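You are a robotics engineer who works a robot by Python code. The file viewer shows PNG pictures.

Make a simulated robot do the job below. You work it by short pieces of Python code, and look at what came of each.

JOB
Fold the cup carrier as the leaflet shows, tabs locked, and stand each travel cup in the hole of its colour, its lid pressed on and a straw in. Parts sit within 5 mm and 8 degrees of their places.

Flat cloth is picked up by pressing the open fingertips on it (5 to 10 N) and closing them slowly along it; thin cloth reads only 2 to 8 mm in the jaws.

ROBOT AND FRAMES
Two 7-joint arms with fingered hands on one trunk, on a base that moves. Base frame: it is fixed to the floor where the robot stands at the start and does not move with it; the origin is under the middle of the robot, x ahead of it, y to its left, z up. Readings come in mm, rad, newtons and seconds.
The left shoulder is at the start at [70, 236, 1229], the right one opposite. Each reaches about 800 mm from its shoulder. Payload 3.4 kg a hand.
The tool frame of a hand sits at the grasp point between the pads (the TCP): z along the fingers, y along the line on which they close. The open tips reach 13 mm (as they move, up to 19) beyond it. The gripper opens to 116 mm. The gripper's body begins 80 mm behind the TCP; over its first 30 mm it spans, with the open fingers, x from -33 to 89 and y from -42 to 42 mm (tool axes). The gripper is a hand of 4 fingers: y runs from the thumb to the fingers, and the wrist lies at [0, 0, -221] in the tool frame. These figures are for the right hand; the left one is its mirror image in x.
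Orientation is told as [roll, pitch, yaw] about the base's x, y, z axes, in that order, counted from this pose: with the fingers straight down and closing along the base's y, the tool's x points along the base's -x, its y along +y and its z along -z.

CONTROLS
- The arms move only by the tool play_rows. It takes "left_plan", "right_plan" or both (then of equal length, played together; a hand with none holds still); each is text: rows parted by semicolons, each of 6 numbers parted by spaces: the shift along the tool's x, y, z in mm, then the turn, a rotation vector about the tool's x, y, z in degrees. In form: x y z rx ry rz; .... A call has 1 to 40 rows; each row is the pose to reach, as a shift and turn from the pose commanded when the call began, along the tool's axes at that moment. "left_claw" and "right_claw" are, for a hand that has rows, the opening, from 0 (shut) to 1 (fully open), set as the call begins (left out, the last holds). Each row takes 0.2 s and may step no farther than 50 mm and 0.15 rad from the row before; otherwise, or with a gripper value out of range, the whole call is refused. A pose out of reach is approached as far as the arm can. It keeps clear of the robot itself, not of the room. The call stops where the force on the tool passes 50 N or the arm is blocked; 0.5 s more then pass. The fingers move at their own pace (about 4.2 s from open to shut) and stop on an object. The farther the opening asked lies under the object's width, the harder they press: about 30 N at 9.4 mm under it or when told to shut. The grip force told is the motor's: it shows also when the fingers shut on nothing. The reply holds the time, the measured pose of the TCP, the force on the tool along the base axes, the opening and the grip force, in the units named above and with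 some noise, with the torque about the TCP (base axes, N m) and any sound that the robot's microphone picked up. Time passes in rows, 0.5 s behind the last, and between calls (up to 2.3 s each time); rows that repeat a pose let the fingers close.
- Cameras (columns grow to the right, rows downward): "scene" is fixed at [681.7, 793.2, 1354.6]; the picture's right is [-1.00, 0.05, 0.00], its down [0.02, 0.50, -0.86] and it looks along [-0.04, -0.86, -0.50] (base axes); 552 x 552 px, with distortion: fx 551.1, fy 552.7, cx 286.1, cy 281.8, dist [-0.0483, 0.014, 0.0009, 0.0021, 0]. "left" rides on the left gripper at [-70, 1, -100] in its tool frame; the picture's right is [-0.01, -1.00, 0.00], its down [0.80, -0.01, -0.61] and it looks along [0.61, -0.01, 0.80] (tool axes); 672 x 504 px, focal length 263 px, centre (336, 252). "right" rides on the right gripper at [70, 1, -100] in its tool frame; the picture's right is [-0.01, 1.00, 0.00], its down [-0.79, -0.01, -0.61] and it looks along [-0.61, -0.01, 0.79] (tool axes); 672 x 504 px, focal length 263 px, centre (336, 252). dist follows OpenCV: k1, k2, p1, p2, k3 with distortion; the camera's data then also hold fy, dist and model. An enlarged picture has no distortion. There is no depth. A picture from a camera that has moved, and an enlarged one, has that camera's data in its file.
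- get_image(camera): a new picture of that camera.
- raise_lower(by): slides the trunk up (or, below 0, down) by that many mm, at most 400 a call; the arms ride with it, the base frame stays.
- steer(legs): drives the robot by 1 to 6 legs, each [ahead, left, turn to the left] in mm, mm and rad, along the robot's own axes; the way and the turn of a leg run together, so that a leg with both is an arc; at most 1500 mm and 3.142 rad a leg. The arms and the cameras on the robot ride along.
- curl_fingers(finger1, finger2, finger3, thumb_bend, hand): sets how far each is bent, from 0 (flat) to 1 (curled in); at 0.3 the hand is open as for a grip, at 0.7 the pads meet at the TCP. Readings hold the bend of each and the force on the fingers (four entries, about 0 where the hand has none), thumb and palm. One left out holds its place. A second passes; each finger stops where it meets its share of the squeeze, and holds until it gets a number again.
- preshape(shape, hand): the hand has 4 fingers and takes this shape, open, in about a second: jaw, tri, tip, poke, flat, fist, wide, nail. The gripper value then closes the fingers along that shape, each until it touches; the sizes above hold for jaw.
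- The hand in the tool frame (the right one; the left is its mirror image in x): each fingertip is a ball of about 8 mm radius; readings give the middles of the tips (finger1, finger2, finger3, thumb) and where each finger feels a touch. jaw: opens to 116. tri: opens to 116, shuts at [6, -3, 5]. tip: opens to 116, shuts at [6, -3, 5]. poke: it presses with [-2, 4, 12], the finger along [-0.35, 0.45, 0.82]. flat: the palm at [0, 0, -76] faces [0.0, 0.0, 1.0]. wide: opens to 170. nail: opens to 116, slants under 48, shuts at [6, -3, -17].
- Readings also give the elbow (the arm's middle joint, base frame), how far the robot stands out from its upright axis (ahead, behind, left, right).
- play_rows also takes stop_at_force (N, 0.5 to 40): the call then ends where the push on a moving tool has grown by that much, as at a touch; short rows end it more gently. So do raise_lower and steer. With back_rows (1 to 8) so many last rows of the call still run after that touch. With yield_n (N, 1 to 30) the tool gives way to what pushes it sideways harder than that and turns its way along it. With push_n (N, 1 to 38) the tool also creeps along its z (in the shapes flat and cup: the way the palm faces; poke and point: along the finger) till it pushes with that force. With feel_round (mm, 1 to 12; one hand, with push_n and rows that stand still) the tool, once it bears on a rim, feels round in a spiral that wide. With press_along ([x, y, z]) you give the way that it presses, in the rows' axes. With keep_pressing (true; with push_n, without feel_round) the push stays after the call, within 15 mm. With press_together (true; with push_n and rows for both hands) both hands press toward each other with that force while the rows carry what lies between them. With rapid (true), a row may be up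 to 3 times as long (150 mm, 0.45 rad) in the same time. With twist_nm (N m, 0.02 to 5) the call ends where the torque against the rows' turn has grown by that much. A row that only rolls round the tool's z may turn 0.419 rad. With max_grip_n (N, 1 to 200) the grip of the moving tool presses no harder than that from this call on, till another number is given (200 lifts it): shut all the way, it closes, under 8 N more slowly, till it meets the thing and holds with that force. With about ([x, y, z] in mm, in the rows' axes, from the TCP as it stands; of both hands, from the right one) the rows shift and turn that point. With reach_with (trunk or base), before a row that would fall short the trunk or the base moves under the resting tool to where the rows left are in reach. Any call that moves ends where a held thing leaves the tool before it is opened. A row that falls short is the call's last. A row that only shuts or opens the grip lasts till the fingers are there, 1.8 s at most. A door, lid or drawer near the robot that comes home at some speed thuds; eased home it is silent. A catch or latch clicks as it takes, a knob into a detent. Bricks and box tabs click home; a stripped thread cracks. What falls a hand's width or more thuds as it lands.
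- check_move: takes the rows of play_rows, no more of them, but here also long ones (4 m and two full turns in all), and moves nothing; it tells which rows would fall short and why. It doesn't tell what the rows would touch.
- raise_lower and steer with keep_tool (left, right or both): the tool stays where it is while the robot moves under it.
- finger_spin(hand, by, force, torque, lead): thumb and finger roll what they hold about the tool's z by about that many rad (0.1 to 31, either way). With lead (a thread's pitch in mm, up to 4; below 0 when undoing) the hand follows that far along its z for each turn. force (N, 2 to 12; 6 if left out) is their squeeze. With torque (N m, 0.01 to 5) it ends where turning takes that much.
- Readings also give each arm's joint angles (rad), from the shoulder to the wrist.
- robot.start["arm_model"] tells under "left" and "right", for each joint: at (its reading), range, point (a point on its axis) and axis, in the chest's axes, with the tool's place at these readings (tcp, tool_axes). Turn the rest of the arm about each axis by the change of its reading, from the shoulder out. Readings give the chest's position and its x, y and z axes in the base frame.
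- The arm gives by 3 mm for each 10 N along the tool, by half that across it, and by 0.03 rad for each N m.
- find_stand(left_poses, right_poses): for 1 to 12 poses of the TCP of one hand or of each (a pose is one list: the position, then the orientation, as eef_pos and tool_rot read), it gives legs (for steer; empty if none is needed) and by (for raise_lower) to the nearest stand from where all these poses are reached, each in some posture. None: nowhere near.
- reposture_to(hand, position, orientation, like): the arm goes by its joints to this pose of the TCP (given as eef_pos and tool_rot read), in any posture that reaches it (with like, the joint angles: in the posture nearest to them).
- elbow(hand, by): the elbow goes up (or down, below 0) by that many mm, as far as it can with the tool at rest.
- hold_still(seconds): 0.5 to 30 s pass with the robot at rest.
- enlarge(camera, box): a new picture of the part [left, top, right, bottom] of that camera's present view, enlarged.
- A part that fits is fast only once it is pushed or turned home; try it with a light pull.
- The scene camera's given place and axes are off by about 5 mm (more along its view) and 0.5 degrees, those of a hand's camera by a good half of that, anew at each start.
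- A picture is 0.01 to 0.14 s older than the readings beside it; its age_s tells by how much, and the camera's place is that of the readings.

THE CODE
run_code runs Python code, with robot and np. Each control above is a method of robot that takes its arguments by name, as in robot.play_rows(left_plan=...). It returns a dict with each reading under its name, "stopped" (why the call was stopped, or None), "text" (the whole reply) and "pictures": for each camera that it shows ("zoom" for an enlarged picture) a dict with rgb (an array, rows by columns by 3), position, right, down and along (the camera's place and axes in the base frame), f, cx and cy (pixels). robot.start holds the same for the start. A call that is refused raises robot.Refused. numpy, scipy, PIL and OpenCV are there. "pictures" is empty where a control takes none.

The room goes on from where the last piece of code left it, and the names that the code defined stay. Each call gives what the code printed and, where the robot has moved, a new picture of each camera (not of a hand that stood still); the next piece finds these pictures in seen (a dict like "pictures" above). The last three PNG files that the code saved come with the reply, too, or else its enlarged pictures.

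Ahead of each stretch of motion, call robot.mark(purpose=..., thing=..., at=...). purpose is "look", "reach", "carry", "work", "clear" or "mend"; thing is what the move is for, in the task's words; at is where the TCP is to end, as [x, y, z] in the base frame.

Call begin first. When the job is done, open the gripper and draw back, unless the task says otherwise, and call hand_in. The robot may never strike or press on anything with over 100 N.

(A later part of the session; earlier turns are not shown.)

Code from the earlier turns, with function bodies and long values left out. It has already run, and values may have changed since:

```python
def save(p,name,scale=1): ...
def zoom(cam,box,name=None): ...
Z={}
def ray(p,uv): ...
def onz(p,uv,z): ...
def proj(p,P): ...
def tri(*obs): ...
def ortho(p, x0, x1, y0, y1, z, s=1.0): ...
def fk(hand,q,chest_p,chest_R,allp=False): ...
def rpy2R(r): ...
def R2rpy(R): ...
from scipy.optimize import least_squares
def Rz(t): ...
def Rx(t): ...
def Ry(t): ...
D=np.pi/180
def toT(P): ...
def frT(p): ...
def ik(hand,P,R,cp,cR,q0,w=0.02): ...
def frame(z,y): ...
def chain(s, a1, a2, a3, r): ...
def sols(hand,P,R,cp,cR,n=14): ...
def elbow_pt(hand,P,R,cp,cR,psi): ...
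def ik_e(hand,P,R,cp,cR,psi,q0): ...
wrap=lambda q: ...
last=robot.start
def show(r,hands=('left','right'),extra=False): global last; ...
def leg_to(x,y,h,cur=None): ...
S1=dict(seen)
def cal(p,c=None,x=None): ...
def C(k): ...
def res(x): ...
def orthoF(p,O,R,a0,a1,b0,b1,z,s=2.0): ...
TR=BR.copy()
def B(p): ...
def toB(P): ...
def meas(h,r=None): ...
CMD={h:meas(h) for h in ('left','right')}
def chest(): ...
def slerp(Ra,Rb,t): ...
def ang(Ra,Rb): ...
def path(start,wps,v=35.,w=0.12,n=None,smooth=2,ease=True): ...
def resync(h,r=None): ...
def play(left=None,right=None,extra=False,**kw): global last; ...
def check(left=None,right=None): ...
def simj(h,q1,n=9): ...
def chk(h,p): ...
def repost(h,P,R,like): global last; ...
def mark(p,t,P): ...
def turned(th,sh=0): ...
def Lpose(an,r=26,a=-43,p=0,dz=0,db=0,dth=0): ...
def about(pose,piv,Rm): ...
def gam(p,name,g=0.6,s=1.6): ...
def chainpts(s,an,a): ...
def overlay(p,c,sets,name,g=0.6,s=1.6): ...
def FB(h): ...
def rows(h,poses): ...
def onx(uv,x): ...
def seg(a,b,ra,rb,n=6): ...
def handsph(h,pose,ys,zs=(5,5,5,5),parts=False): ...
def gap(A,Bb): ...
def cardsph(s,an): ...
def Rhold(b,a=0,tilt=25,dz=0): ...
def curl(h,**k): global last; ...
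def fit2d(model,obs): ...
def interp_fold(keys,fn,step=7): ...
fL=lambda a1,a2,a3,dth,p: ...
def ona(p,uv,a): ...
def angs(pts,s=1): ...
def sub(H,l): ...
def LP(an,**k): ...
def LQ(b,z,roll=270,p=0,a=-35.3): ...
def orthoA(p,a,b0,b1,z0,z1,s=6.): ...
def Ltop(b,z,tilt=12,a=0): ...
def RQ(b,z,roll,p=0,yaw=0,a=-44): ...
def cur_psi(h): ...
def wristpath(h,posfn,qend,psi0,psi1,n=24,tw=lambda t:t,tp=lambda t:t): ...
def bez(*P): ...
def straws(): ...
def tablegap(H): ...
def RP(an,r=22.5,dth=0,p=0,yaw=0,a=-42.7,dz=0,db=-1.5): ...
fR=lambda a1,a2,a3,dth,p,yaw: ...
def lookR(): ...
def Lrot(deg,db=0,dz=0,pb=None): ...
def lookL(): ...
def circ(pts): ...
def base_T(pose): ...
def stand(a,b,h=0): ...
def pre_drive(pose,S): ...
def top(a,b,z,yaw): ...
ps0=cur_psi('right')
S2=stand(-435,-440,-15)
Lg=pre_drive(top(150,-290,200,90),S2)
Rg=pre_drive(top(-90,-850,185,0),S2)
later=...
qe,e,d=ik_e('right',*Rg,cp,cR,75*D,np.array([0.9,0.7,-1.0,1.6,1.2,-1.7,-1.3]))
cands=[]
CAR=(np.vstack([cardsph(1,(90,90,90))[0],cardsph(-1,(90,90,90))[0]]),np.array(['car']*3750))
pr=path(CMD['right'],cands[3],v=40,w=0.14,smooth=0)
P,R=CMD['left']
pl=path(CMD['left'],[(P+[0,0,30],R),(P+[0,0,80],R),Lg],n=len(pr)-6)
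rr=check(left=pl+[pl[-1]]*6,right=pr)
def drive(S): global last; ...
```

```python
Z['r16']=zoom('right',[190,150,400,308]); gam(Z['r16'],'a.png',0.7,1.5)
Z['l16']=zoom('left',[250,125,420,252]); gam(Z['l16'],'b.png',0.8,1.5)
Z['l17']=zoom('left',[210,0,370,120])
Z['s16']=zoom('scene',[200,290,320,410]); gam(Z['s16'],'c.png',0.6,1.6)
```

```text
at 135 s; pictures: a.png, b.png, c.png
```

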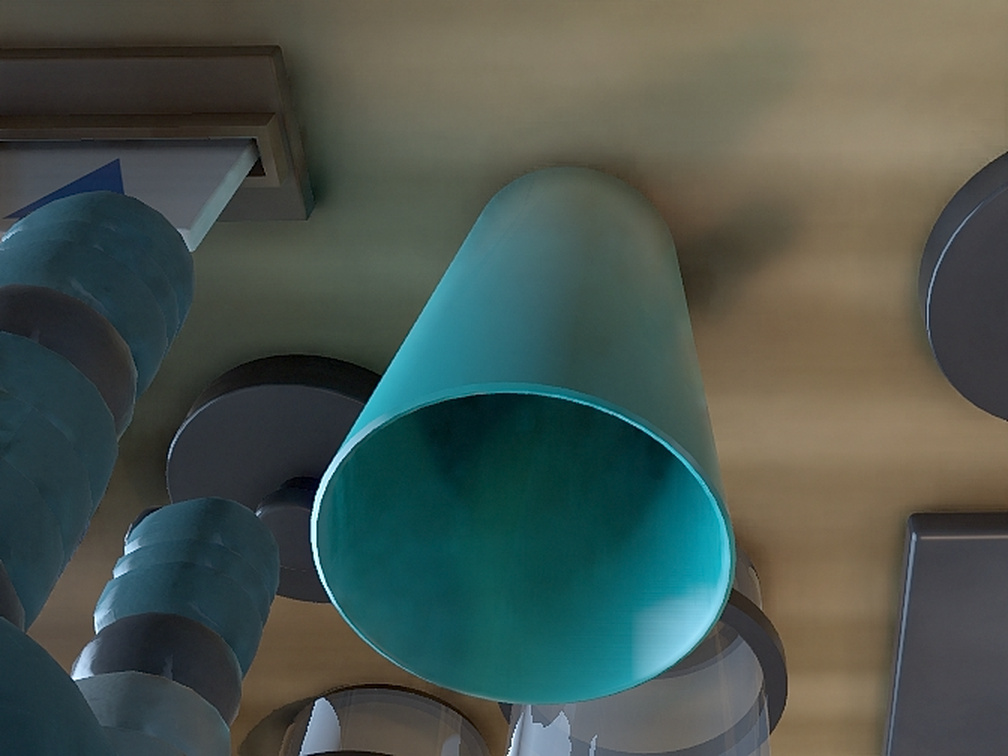

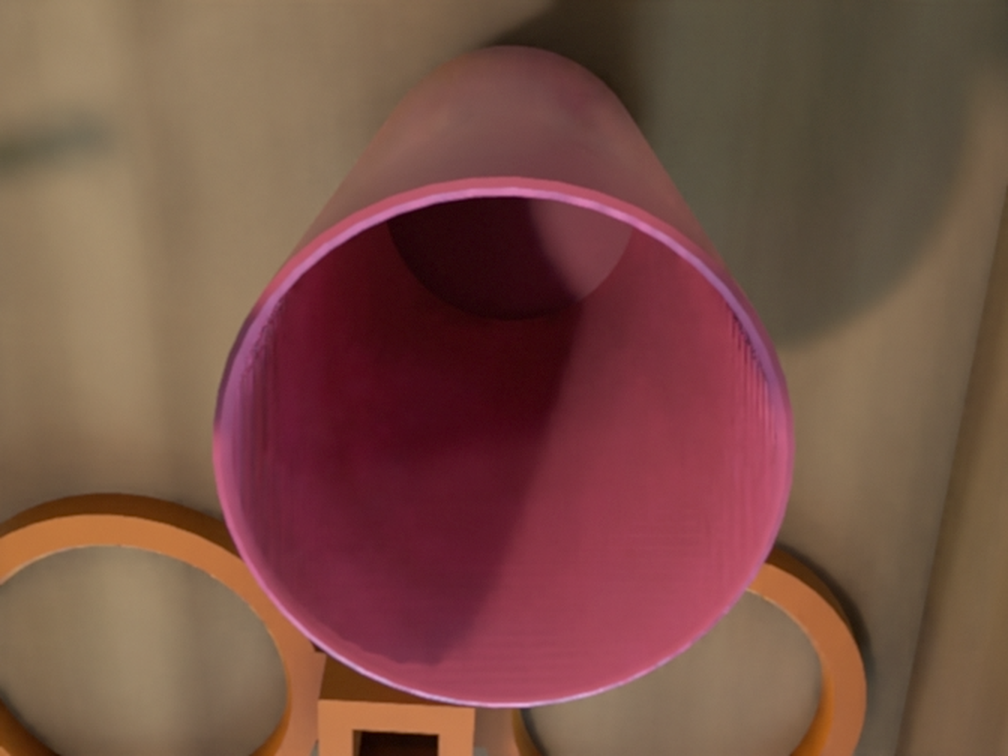

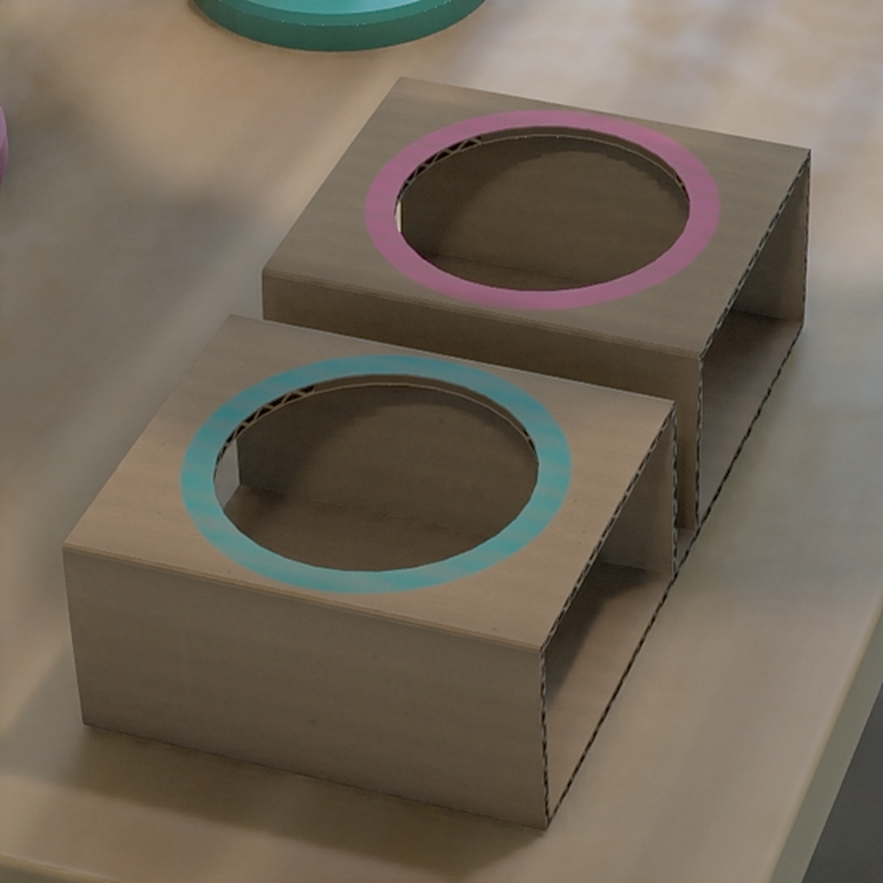

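```python
rimG=[(311,530),(345,440),(420,397),(515,384),(620,405),(700,465),(736,565),(700,645),(630,690),(540,704),(430,682),(345,620)]
botG=[(505,188),(535,170),(570,166),(610,175),(650,200),(672,235)]
rimP=[(214,440),(245,315),(330,228),(420,187),(503,177),(600,193),(700,250),(770,340),(793,445),(760,575),(660,667),(510,707),(360,672),(250,570)]
botP=[(410,95),(450,58),(510,44),(570,58),(615,98)]
for k,rim,bot in (('r16',rimG,botG),('l16',rimP,botP)):
    for z in (911,914):
        c_,rr,e=circ([onz(C(k),np.array(uv)/1.5,z) for uv in rim]); print(k,toT(c_),round(rr,1),round(e,1))
    c_,rr,e=circ([onz(C(k),np.array(uv)/1.5,802) for uv in bot]); print(' bottom',toT(c_),round(rr,1),round(e,1))
print('card top',toT(tri((C('r16'),(190/1.5,245/1.5)),(C('s5'),(385,232)))[0]),'card foot',toT(onz(C('r16'),(255/1.5,150/1.5),815)))
o,d=ray(C('r16'),(190/1.5,245/1.5)); o=toT(o); d=TR.T@d; print(o+d*(-53-o[0])/d[0])
print('tube',toT(onz(cal(seen['right'],'r'),(321,348),919)))
for k,s_,pts in (('s16',1.6,[(64,547),(542,650),(673,400),(231,314),(264,268),(699,355),(810,150),(401,77)]),('l15',1.5,[(464,179),(114,172),(162,359),(467,365),(470,395),(173,391),(206,529),(471,533)])):
    q=np.array([toT(onz(C(k),np.array(uv)/s_,849.5)) for uv in pts]); print(k,q[:,:2].round(1).tolist(),q[:4].mean(0),q[4:].mean(0))
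```

```text
r16 [  -8.061 -879.391  111.   ] 38.2 0.6
r16 [ -10.629 -878.83   114.   ] 37.5 0.6
 bottom [ -11.362 -878.215    2.   ] 25.4 0.3
l16 [ 152.868 -308.097  111.   ] 38.6 0.5
l16 [ 152.883 -306.553  114.   ] 38.0 0.5
 bottom [ 153.442 -303.506    2.   ] 23.7 0.2
card top [ -59.15  -936.223   82.287] card foot [ -47.073 -946.007   15.   ]
[ -53.    -940.426   73.717]
tube [ 102.428 -865.592  119.   ]
s16 [[52.6, 93.5], [-46.0, 94.2], [-46.5, 12.1], [51.5, 11.6], [51.3, -6.2], [-47.0, -4.4], [-48.3, -86.4], [50.2, -87.4]] [ 2.901 52.865 49.5  ] [  1.556 -46.103  49.5  ]
l15 [[52.6, 97.0], [-45.8, 98.4], [-47.0, 16.2], [51.5, 14.6], [52.1, -1.0], [-46.3, -0.3], [-48.2, -82.8], [50.6, -83.9]] [ 2.812 56.558 49.5  ] [  2.032 -42.009  49.5  ]
at 135 s; pictures: none, as the robot has not moved
```

```python
gL=top(152.9,-307.2,103,90); gR=top(-10.6,-878.8,103,0)
pl=path(CMD['left'],[top(152.9,-307.2,150,90),gL],n=9); pr=path(CMD['right'],[top(-10.6,-878.8,165,0),top(-10.6,-878.8,135,0),gR],n=9)
rr=check(left=pl,right=pr)
if rr['text'].startswith('every'):
    mark('reach','pink cup and teal cup',gR[0])
    r=play(left=pl,right=pr,left_claw=0.8,right_claw=0.8,extra=True)
    if not r['stopped'] and max(np.abs(r['left_ft_force']).max(),np.abs(r['right_ft_force']).max())<2.5:
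        r=play(left=[gL]*6,right=[gR]*6,left_claw=0.3,right_claw=0.3,max_grip_n=10,extra=True)
```

```text
every row is in reach
left fingertips at the last pose, as now bent (base frame): [[659.0, -207.0, 898.0], [645.0, -242.0, 898.0], [769.0, -289.0, 898.0], [782.0, -253.0, 898.0]]
right fingertips at the last pose, as now bent (base frame): [[360.0, -662.0, 900.0], [395.0, -676.0, 899.0], [354.0, -784.0, 899.0], [319.0, -771.0, 899.0]]
t 137.1 stopped: None
left pos [712.7, -246.8, 902.7] rot [-0.002, -0.002, 1.209] F [-0.2, -0.4, -0.5] M [0.01, 0.02, -0.02] w 94.7 g 0.0
    tip bend [0.38, 0.38, 0.38, 0.37] ff [0.0, 0.0, 0.0, 0.0, 0.0, 0.0] tips [[-17.9, 54.1, 5.1], [19.2, 54.2, 4.2], [19.0, -53.7, 4.7], [-19.5, -55.3, 4.6]] 
    q [0.937, 0.759, -0.958, 1.454, 1.108, -1.644, -2.344] elbow [565.7, 22.5, 1113.3]
right pos [356.5, -723.9, 903.1] rot [0.001, -0.001, -0.362] F [-0.8, 0.7, 0.5] M [-0.02, -0.01, -0.01] w 91.5 g 0.1
    jaw bend [0.38, 0.38, 0.38, 0.39] ff [0.1, 0.1, 0.1, 0.0, 0.1, 0.0] tips [[19.0, 55.5, 4.5], [-19.1, 54.5, 4.8], [-18.2, -53.8, 5.5], [17.5, -53.2, 4.0]] 
    q [0.822, 0.822, -0.792, 1.475, 1.07, -1.681, -1.405] elbow [60.2, -637.7, 1106.2]
  > left joints allow a turn about the tool's z of: [0.698, -5.76]
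  > right joints allow a turn about the tool's z of: [4.712, -1.571]
t 139.6 stopped: None
left pos [712.8, -247.0, 902.7] rot [-0.004, 0.003, 1.206] F [-0.4, 0.7, 0.9] M [-0.02, 0.05, 0.0] w 55.7 g 9.7
    tip bend [0.52, 0.49, 0.49, 0.51] ff [7.6, 10.1, 9.1, 0.1, 8.6, 0.0] tips [[-19.0, 35.3, 5.0], [18.8, 38.3, 5.1], [19.0, -39.6, 4.7], [-19.3, -35.1, 4.6]] 
    q [0.937, 0.759, -0.958, 1.454, 1.108, -1.644, -2.344] elbow [565.7, 22.5, 1113.3]
right pos [356.6, -723.8, 902.9] rot [0.001, -0.001, -0.362] F [-0.4, -0.8, -0.7] M [-0.02, 0.0, -0.06] w 56.1 g 9.9
    jaw bend [0.5, 0.49, 0.51, 0.51] ff [8.4, 9.7, 7.6, 0.0, 10.4, 0.1] tips [[19.0, 38.3, 5.0], [-19.0, 39.3, 4.7], [-20.1, -35.9, 5.1], [19.7, -35.4, 4.2]] 
    q [0.82, 0.822, -0.792, 1.475, 1.07, -1.681, -1.405] elbow [60.2, -637.7, 1106.2]
  > left_mean force: [0.13, 0.03, 0.11]
  > left_touch: [[-15.5, 30.4, 4.0], [17.9, 32.5, 4.2], [16.5, -33.3, 3.2], [-14.7, -29.2, 4.2]]
  > right_mean force: [-0.17, 0.14, -0.02]
  > right_touch: [[15.7, 32.9, 4.9], [-17.4, 33.3, 3.9], [-15.1, -31.2, 4.3], [17.0, -30.5, 4.4]]
  > left joints allow a turn about the tool's z of: [0.698, -5.76]
  > right joints allow a turn about the tool's z of: [4.712, -1.571]
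at 140 s; pictures: scene, right, left
```

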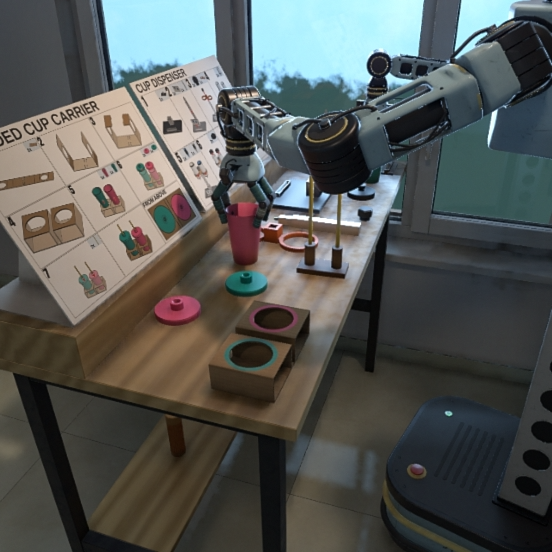

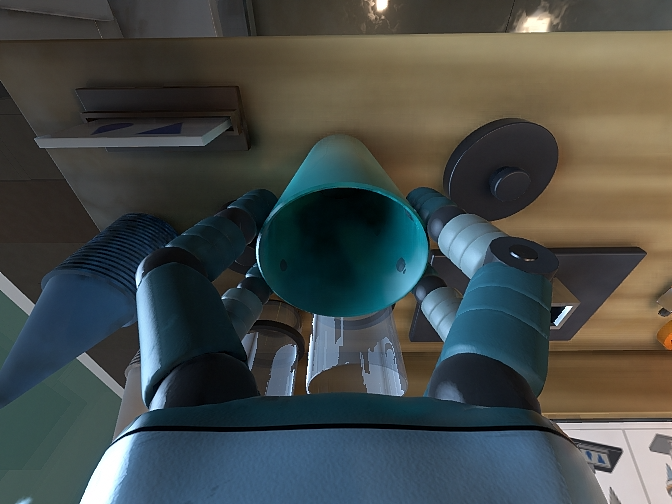

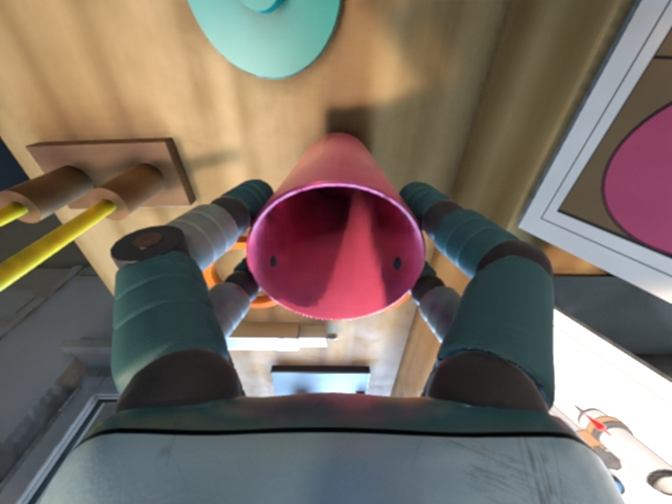

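```python
def centre_in_hand(h,r=None):
    t=np.array((r or last)[h+'_fingertips']); c_,rr,e=circ(t); return c_,rr
offL=np.array([3.5,-0.3,0]); offR=np.array([-1.0,1.6,0])
def at(pose,off): return pose[0]-pose[1]@off,pose[1]
S3=stand(-378,-140,0)
HP=(1.6,-45.0); HT=(2.9,53.5)
hovP=at(top(*HP,166,90),offL)
pl=path(CMD['left'],[top(152.9,-307.2,165,90),top(90,-150,195,90),at(top(*HP,190,90),offL),hovP],v=32)
Rc=pre_drive(top(-112,-190,180,20),S3); print(toT(Rc[0]))
pr=path(CMD['right'],[top(-10.6,-878.8,165,0),top(-110,-800,185,0),Rc],n=len(pl))
rr=check(left=pl+[at(top(*HP,106,90),offL)],right=pr+[pr[-1]])
def cupsph(pose): 
    S=np.array(seg(pose[0]+pose[1]@[0,0,0],pose[0]+pose[1]@[0,0,85],40,29)); return S,np.array(['cup']*len(S))
print(min(gap(handsph('left',f,[38]*4),straws())[0] for f in pl),min(gap(cupsph(f),straws())[0] for f in pl),max(np.linalg.norm(a[0]-b[0]) for a,b in zip(pr,pr[1:])))
if rr['text'].startswith('every'):
    mark('carry','pink cup to the pink hole',at(top(*HP,106,90),offL)[0])
    r=play(left=pl,right=pr,extra=True); print(centre_in_hand('left'),centre_in_hand('right'))
    Z['s17']=zoom('scene',[210,220,340,350]); gam(Z['s17'],'a.png',0.6,1.6)
    Z['l18']=zoom('left',[230,20,440,178]); gam(Z['l18'],'b.png',0.7,1.5)
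```

```text
[-185.009 -549.353  180.   ]
every row is in reach
left fingertips at the last pose, as now bent (base frame): [[640.0, 85.0, 901.0], [624.0, 50.0, 901.0], [696.0, 23.0, 901.0], [705.0, 60.0, 902.0]]
right fingertips at the last pose, as now bent (base frame): [[303.0, -312.0, 975.0], [340.0, -321.0, 975.0], [320.0, -393.0, 975.0], [283.0, -382.0, 976.0]]
59.1 84.7 34.424285529643306
t 143.6 stopped: None
left pos [664.1, 55.6, 965.9] rot [-0.003, 0.003, 1.206] F [0.7, -0.1, -0.4] M [0.02, 0.0, 0.02] w 55.5 g 10.1
    tip bend [0.52, 0.49, 0.49, 0.51] ff [7.8, 10.2, 9.0, 0.0, 8.5, 0.1] tips [[-19.0, 35.3, 5.0], [18.8, 38.3, 5.1], [18.6, -38.5, 4.9], [-19.3, -35.1, 4.6]] 
    q [0.672, 1.969, -1.016, 2.03, 1.728, -1.164, -2.756] elbow [436.4, 226.7, 1303.3]
right pos [311.1, -353.0, 981.2] rot [-0.003, 0.0, -0.277] F [0.1, -0.1, -0.8] M [0.02, 0.01, 0.01] w 56.1 g 9.7
    jaw bend [0.5, 0.49, 0.51, 0.51] ff [8.3, 9.8, 7.6, 0.0, 10.5, 0.0] tips [[19.0, 38.3, 5.0], [-18.5, 39.2, 5.1], [-20.1, -35.9, 5.1], [19.7, -35.4, 4.2]] 
    q [1.276, 0.513, -1.447, 2.367, 1.37, -1.737, -0.099] elbow [172.6, -624.1, 1161.1]
  > left_touch: [[-15.0, 30.3, 3.4], [17.8, 32.6, 3.2], [16.9, -32.7, 3.4], [-16.5, -30.2, 3.6]]
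  > right_touch: [[15.7, 32.7, 4.5], [-16.3, 32.5, 3.4], [-15.2, -30.5, 3.6], [17.4, -30.7, 4.1]]
  > left joints allow a turn about the tool's z of: [0.175, -5.76]
  > right joints allow a turn about the tool's z of: [3.142, -2.793]
(array([ 2.886, -0.029,  4.9  ]), np.float64(41.52903937853604)) (array([-0.657,  1.256,  4.85 ]), np.float64(41.932814805873775))
at 144 s; pictures: scene, right, left, a.png, b.png
```

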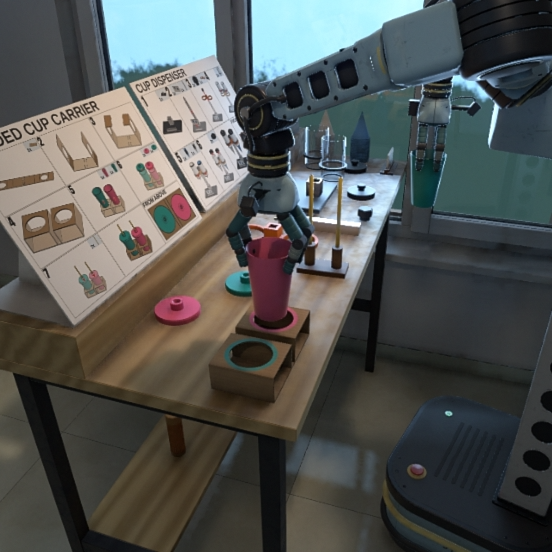

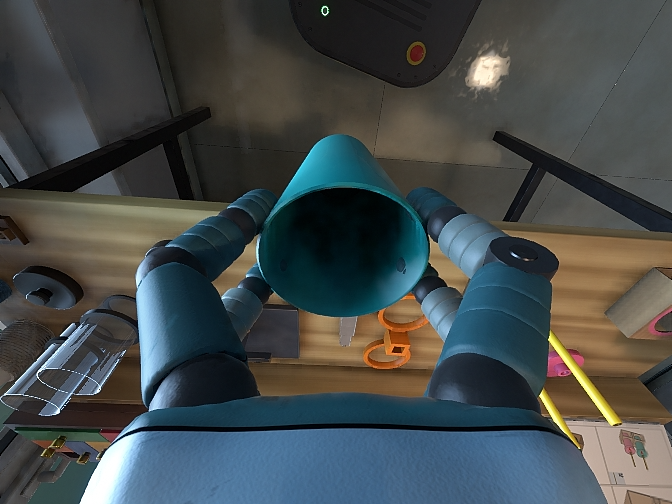

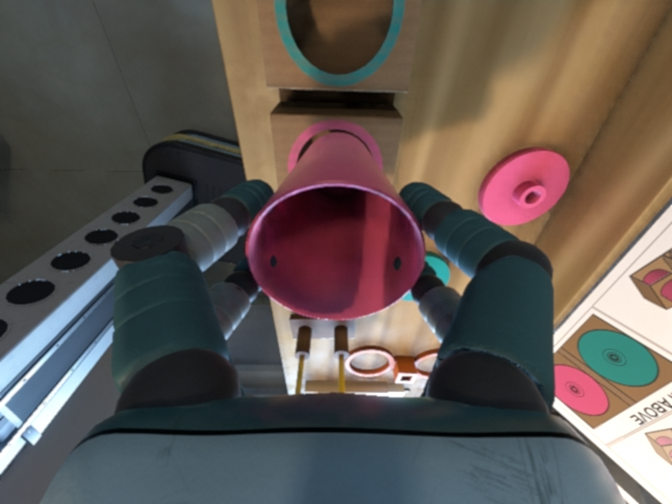

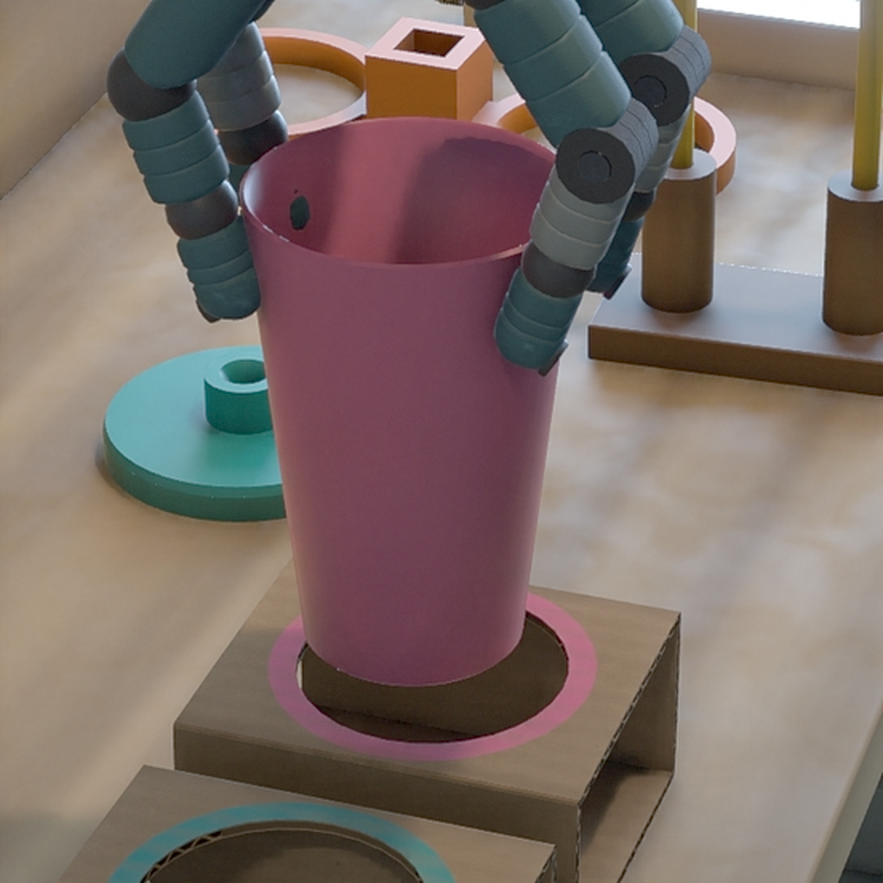

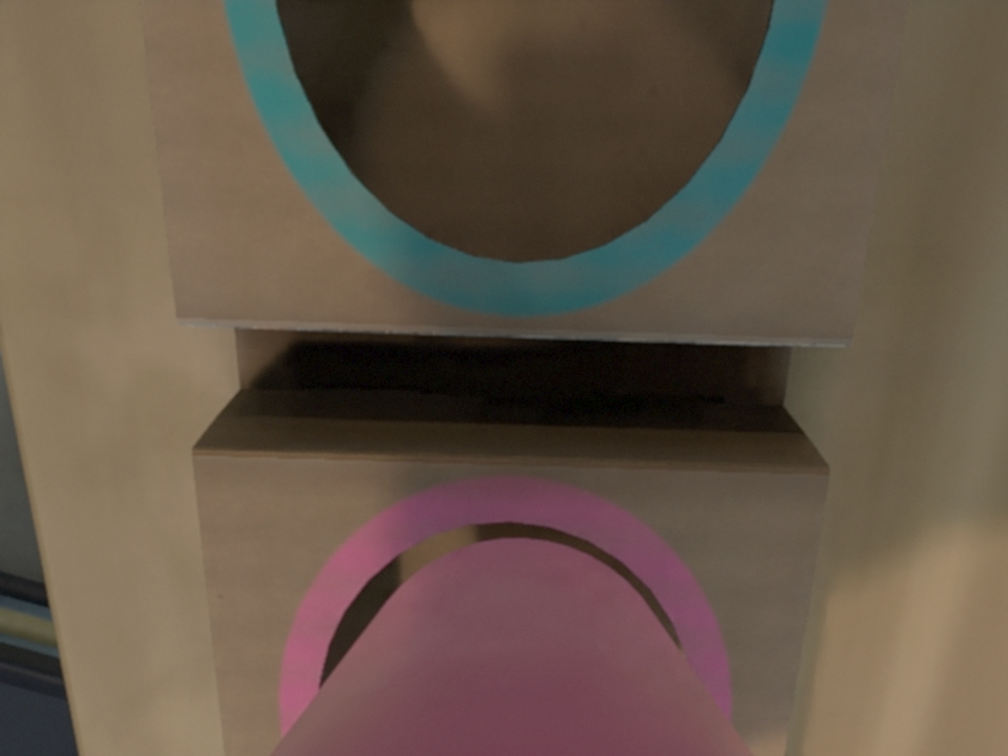

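```python
def cf(k,pts,z,s=1.5,r=None):
    P=[onz(C(k),np.array(uv)/s,z) for uv in pts]
    c_,rr,e=circ(P)
    if r is not None:
        x=least_squares(lambda x:np.linalg.norm(np.array(P)[:,:2]-x,axis=1)-r,c_[:2]); c_=np.r_[x.x,z]; e=np.abs(x.fun).max()
    return toT(c_).round(1),round(float(rr),1),round(float(e),1)
zb=965.9-100.7
print('L ring',cf('l18',[(281,730),(282,660),(320,572),(400,503),(510,477),(610,503),(690,575),(728,665)],849.5))
print('L foot',cf('l18',[(410,585),(460,549),(520,538),(580,553),(630,590)],zb,r=25.4))
print('S ring',cf('s17',[(300,618),(269,665),(290,715),(360,750),(440,759),(520,745),(580,708),(597,665),(570,618),(530,594)],849.5,1.6))
print('S foot',cf('s17',[(305,640),(340,671),(410,686),(480,672),(520,638)],zb,1.6))
print('S rim',cf('s17',[(240,195),(270,150),(340,122),(420,117),(500,130),(275,235),(350,261),(430,266),(510,254)],zb+112,1.6))
P,R=meas('left'); print(toT(P+R@offL))
```

```text
L ring (array([ -0.8, -47.2,  49.5]), 39.4, 0.1)
L foot (array([  0.9, -38.8,  65.2]), 23.5, 0.4)
S ring (array([  1.7, -46.8,  49.5]), 38.8, 0.3)
S foot (array([  4.2, -40. ,  65.2]), 25.9, 0.2)
S rim (array([  4.8, -43.9, 177.2]), 36.8, 1.3)
[ -0.605 -43.893 165.911]
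at 144 s; pictures: none, as the robot has not moved
```

```python
def tilt(pose,ra=0,rb=0): return pose[0],TR@Rx(ra*D)@Ry(rb*D)@TR.T@pose[1]
def PC(z,da=0,db=0): return at(tilt(top(HP[0]-1.8+da,HP[1]-3.6+db,z,90),-2),offL)
pl=[PC(162,0.5,1),PC(153),PC(141),PC(129),PC(121)]
print(chk('left',pl+[PC(103)]))
r=play(left=pl,extra=True)
Z['s17']=zoom('scene',[210,230,340,360]); gam(Z['s17'],'a.png',0.6,1.6)
Z['l18']=zoom('left',[230,70,440,228]); gam(Z['l18'],'b.png',0.7,1.5)
```

```text
every row is in reach
t 145.1 stopped: None
left pos [662.1, 52.3, 919.4] rot [-0.003, 0.037, 1.208] F [-0.9, -0.7, -1.9] M [-0.03, -0.02, -0.02] w 55.7 g 9.5
    tip bend [0.52, 0.5, 0.49, 0.51] ff [7.7, 9.9, 9.3, 0.0, 8.1, 0.0] tips [[-19.7, 34.2, 4.7], [18.8, 38.3, 5.1], [18.8, -38.7, 5.6], [-19.3, -35.1, 4.6]] 
    q [0.627, 1.899, -1.098, 1.991, 1.684, -1.047, -2.754] elbow [452.7, 221.9, 1290.9]
right pos [311.0, -353.1, 981.1] rot [-0.003, 0.0, -0.277] F [0.1, 0.6, -0.3] M [0.0, -0.01, 0.04] w 55.9 g 9.9
    jaw bend [0.5, 0.49, 0.51, 0.51] ff [8.7, 9.8, 8.1, 0.0, 10.3, 0.0] tips [[19.0, 38.3, 5.0], [-19.4, 39.2, 5.2], [-20.1, -35.9, 5.1], [19.7, -35.4, 4.2]] 
    q [1.276, 0.515, -1.447, 2.367, 1.368, -1.737, -0.098] elbow [172.6, -624.1, 1161.1]
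  > left_touch: [[-16.1, 29.9, 4.1], [17.5, 31.8, 3.9], [16.9, -32.4, 4.3], [-16.0, -29.8, 4.1]]
  > right_touch: [[15.2, 32.8, 3.2], [-16.0, 33.1, 4.2], [-15.5, -30.3, 4.1], [17.4, -29.8, 3.7]]
  > left joints allow a turn about the tool's z of: [0.175, -5.76]
at 145 s; pictures: scene, left, a.png, b.png
```

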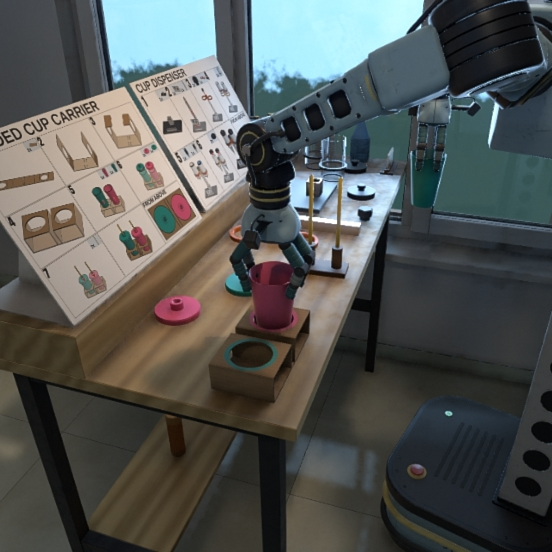

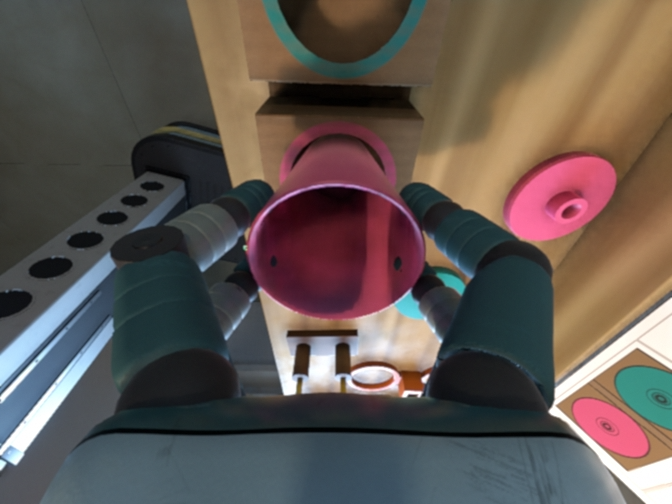

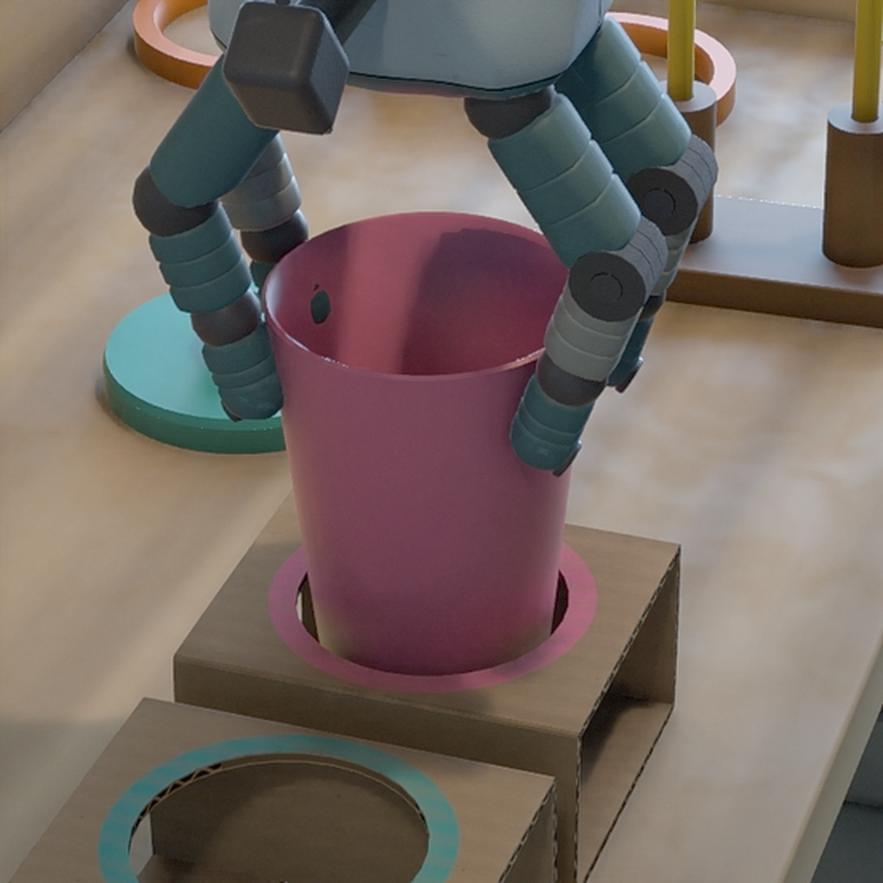

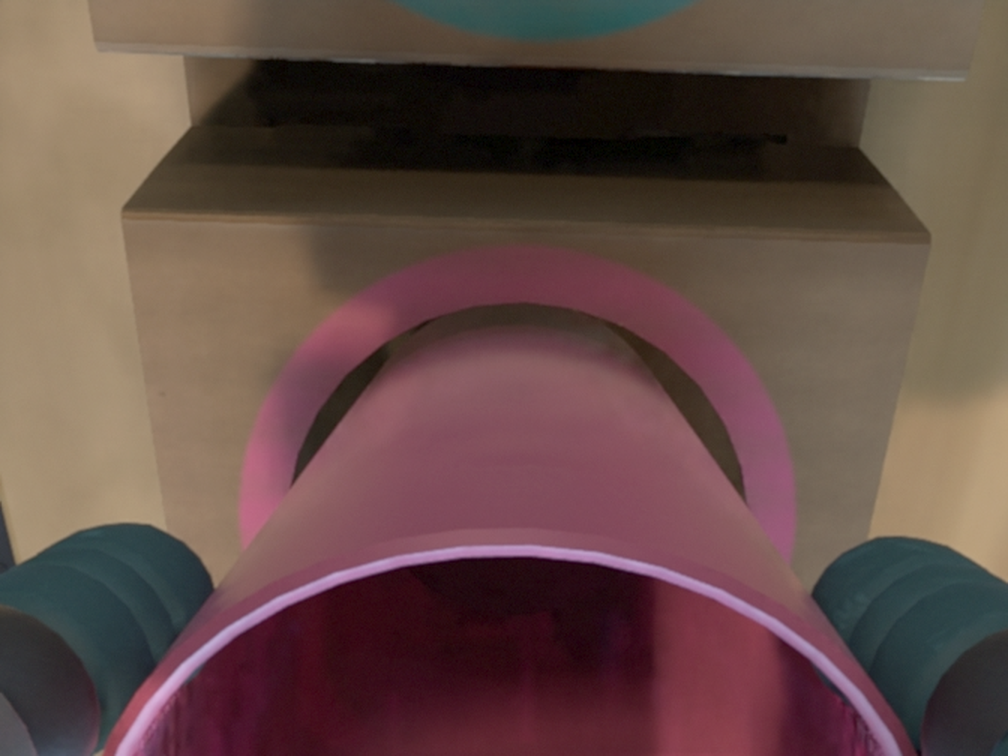

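```python
r=play(left=[PC(z,0.3,0.6) for z in (116,112,109,107,105.5,104,102.5,101)],stop_at_force=3,extra=True)
P,R=meas('left'); print(toT(P+R@offL))
if toT(P)[2]<108:
    mark('clear','pink cup',P+[0,0,70])
    r=play(left=[CMD['left']]*3,left_claw=0.68,extra=True)
Z['s17']=zoom('scene',[210,230,340,360]); gam(Z['s17'],'a.png',0.6,1.6)
Z['l18']=zoom('left',[190,110,480,328]); gam(Z['l18'],'b.png',0.7,1.5)
Ln=pre_drive(top(150,190,190,90),S3); print(toT(Ln[0]))
P,R=CMD['left']; pl=path(CMD['left'],[(P+[0,0,60],R),Ln]); 
print(chk('left',pl+[pre_drive(top(*x),S3) for x in [(197,-83,100,90),(197,-83,15,90),(2,-46,160,90),(2,-46,115,90),(113,-209,100,90),(113,-209,15,90),(3,53,160,90),(3,53,115,90)]]))
```

```text
t 147.3 stopped: stopped in row 8 (left hand): the force on the tool changed by as much as was asked; the commanded pose now lies on the row's line, as far along as the tool got
left pos [663.7, 52.2, 905.6] rot [-0.002, 0.036, 1.205] F [0.3, 1.0, 0.2] M [0.04, 0.0, 0.04] w 55.7 g 9.9
    tip bend [0.52, 0.5, 0.49, 0.51] ff [7.5, 10.1, 9.4, 0.0, 8.2, 0.1] tips [[-19.7, 34.2, 4.7], [18.8, 38.3, 5.1], [18.8, -38.7, 5.6], [-19.3, -35.1, 4.6]] 
    q [0.607, 1.871, -1.117, 1.97, 1.66, -1.014, -2.751] elbow [457.9, 223.7, 1282.0]
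right pos [311.2, -352.9, 981.1] rot [-0.003, 0.0, -0.277] F [-0.5, -0.6, -1.0] M [0.0, 0.03, 0.01] w 56.3 g 9.9
    jaw bend [0.5, 0.49, 0.51, 0.51] ff [8.5, 9.5, 7.6, 0.0, 10.4, 0.1] tips [[19.0, 38.3, 5.0], [-19.4, 39.2, 5.2], [-20.1, -35.9, 5.1], [19.7, -35.4, 4.2]] 
    q [1.276, 0.513, -1.447, 2.367, 1.37, -1.737, -0.098] elbow [172.6, -624.1, 1161.1]
  > left_touch: [[-14.7, 30.2, 3.8], [18.2, 31.9, 4.2], [16.8, -32.8, 4.2], [-15.3, -30.9, 3.9]]
  > right_touch: [[16.0, 33.2, 4.1], [-17.1, 33.2, 4.4], [-16.0, -31.3, 4.4], [17.2, -30.1, 4.4]]
  > left joints allow a turn about the tool's z of: [0.175, -5.76]
  > stopped in row 8 (left hand): the force on the tool changed by as much as was asked; the commanded pose now lies on the row's line, as far along as the tool got
[  0.225 -47.212 105.727]
t 149.2 stopped: None
left pos [663.7, 52.1, 905.5] rot [-0.002, 0.036, 1.205] F [-0.2, -0.1, -1.1] M [-0.04, 0.02, -0.02] w 79.8 g 0.1
    tip bend [0.43, 0.43, 0.42, 0.43] ff [0.1, 0.1, 0.1, 0.0, 0.0, 0.0] tips [[-19.0, 46.8, 4.3], [19.1, 48.8, 5.2], [19.3, -48.7, 4.9], [-19.3, -48.1, 5.1]] 
    q [0.607, 1.871, -1.119, 1.97, 1.66, -1.014, -2.751] elbow [457.9, 223.7, 1282.0]
right pos [311.1, -353.1, 981.1] rot [-0.003, 0.0, -0.277] F [-1.2, 0.3, -0.5] M [-0.01, 0.02, 0.02] w 56.1 g 10.4
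    jaw bend [0.5, 0.49, 0.51, 0.51] ff [8.9, 9.6, 8.1, 0.0, 10.5, 0.0] tips [[19.0, 38.3, 5.0], [-19.4, 39.2, 5.2], [-20.1, -35.9, 5.1], [19.7, -35.4, 4.2]] 
    q [1.276, 0.513, -1.447, 2.367, 1.37, -1.737, -0.098] elbow [172.6, -624.1, 1161.1]
  > left_mean force: [-0.05, -0.22, 0.07]
  > right_mean force: [0.05, -0.1, -0.48]
  > right_touch: [[15.7, 32.8, 3.8], [-17.0, 33.8, 3.8], [-15.6, -30.7, 3.8], [16.9, -29.8, 4.4]]
  > left joints allow a turn about the tool's z of: [0.175, -5.76]
[ 165.867 -249.47   190.   ]
every row is in reach
at 149 s; pictures: scene, left, a.png, b.png
```

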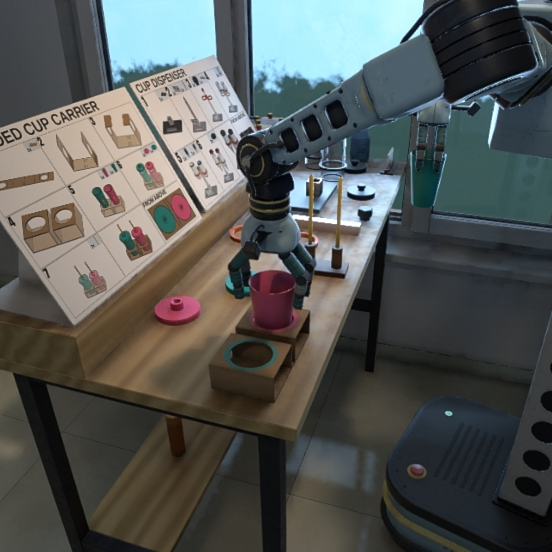

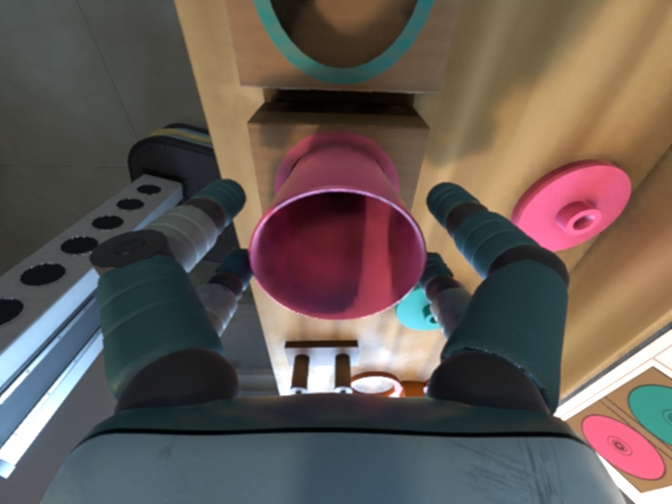

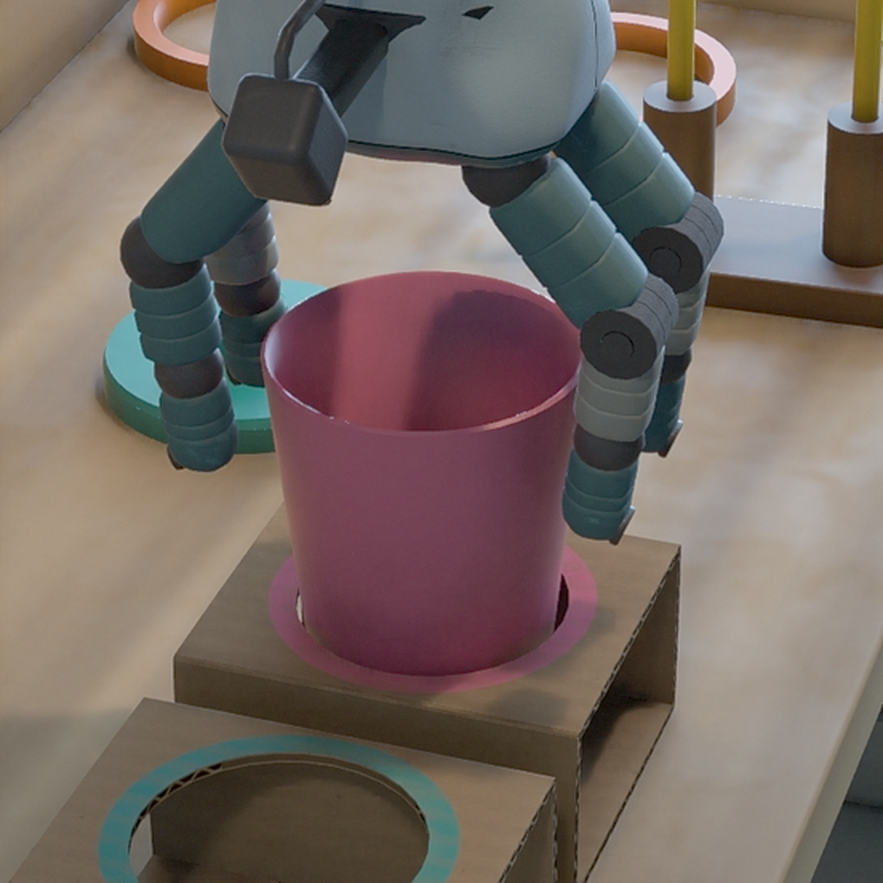

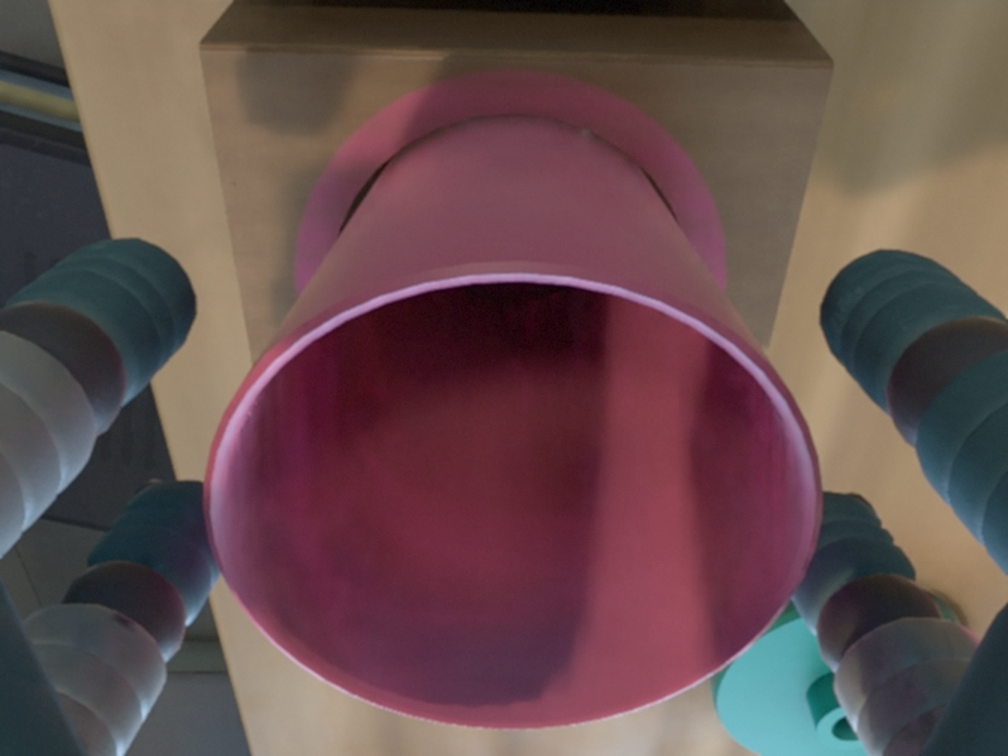

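```python
Z['l19']=Z['l18']; Z['s19']=Z['s17']
print('pink rim L',cf('l19',[(204,490),(235,390),(310,322),(410,284),(515,274),(620,287),(720,335),(795,410),(822,500),(790,600),(700,683),(600,720),(500,728),(400,710),(300,660),(225,575)],916.7))
print('pink rim S',cf('s19',[(261,355),(290,305),(350,280),(430,271),(510,282),(290,405),(350,427),(430,436),(510,427),(565,400)],916.7,1.6))
print('lid boss',toT(tri((cal(S1['right'],'r'),proj(S1['right'],onz(Z['r5'],(350,279),824))),(C('l15'),(618/1.5,631/1.5)),(C('s1'),(143,22)),(C('r1'),(276,339)))[0]))
for z in (810,812,814): print('lid top',cf('s1',[(47,58),(65,28),(110,8),(170,6),(220,24),(242,52),(225,82),(180,103),(130,106),(75,92)],z,1))
print('lid foot',cf('s1',[(52,88),(80,109),(130,123),(185,118),(225,98),(241,75)],801.8,1))
P,R=CMD['left']
pl=path(CMD['left'],[(P+[0,0,30],R),(P+[0,0,62],R),top(113.5,-207.5,150,90),top(113.5,-207.5,55,90)],v=32)
t=chk('left',pl+[top(113.5,-207.5,14,90),Ln]); print(t)
cp,cR=chest()
for psi in (60,90,120):
    q,e,d=ik_e('left',*top(113.5,-207.5,14,90),cp,cR,psi*D,np.array([0.9,0.8,-1,1.5,1.1,-1.6,-2.3])); print(q,toT(fk('left',q,cp,cR,True)[2][3]))
if t.startswith('every'):
    mark('reach','teal lid',frT([113.5,-207.5,16]))
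    r=play(left=pl,left_claw=0.78,extra=True)
    Z['l20']=zoom('left',[220,100,450,272]); gam(Z['l20'],'b.png',0.8,1.5)
```

```text
pink rim L (array([ -0.5, -45. , 116.7]), 37.6, 0.9)
pink rim S (array([  3. , -47.8, 116.7]), 38.0, 0.8)
lid boss [ 113.435 -207.671   23.179]
lid top (array([ 112.1, -204.7,   10. ]), 41.8, 1.6)
lid top (array([ 110.8, -201.6,   12. ]), 41.7, 1.6)
lid top (array([ 109.5, -198.4,   14. ]), 41.5, 1.6)
lid foot (array([ 110.9, -203.3,    1.8]), 40.1, 1.2)
every row is in reach
[ 0.498  0.904 -0.677  1.517  0.998 -1.483 -2.526] [-146.181  -53.569  277.656]
[ 1.119  1.073 -1.57   1.516  1.365 -1.167 -2.394] [-108.548  -39.924  359.981]
[ 1.74   0.904 -2.463  1.516  1.763 -0.827 -2.391] [-71.761 -73.338 436.846]
t 152.2 stopped: None
left pos [712.9, -141.8, 853.0] rot [0.006, -0.001, 1.206] F [0.4, 0.0, 0.0] M [0.02, -0.01, -0.02] w 91.0 g 0.1
    tip bend [0.39, 0.39, 0.39, 0.39] ff [0.1, 0.1, 0.0, 0.0, 0.0, 0.1] tips [[-19.4, 52.3, 5.1], [19.4, 52.6, 4.7], [19.1, -52.8, 5.0], [-18.6, -52.8, 4.8]] 
    q [0.686, 1.049, -0.89, 1.611, 1.168, -1.466, -2.442] elbow [540.8, 109.1, 1117.1]
right pos [311.0, -353.2, 981.1] rot [-0.003, 0.0, -0.277] F [0.6, -0.4, -1.0] M [0.0, 0.03, 0.01] w 56.1 g 10.0
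    jaw bend [0.5, 0.49, 0.51, 0.51] ff [9.0, 9.6, 7.6, 0.0, 10.7, 0.1] tips [[19.0, 38.3, 5.0], [-19.4, 39.2, 5.2], [-20.1, -35.9, 5.1], [19.7, -35.4, 4.2]] 
    q [1.276, 0.511, -1.447, 2.368, 1.368, -1.738, -0.094] elbow [174.9, -622.3, 1158.4]
  > right_touch: [[15.9, 33.1, 3.9], [-17.2, 32.5, 4.1], [-16.4, -31.1, 3.6], [17.1, -29.7, 3.9]]
  > left joints allow a turn about the tool's z of: [0.524, -6.283]
at 152 s; pictures: scene, left, b.png
```

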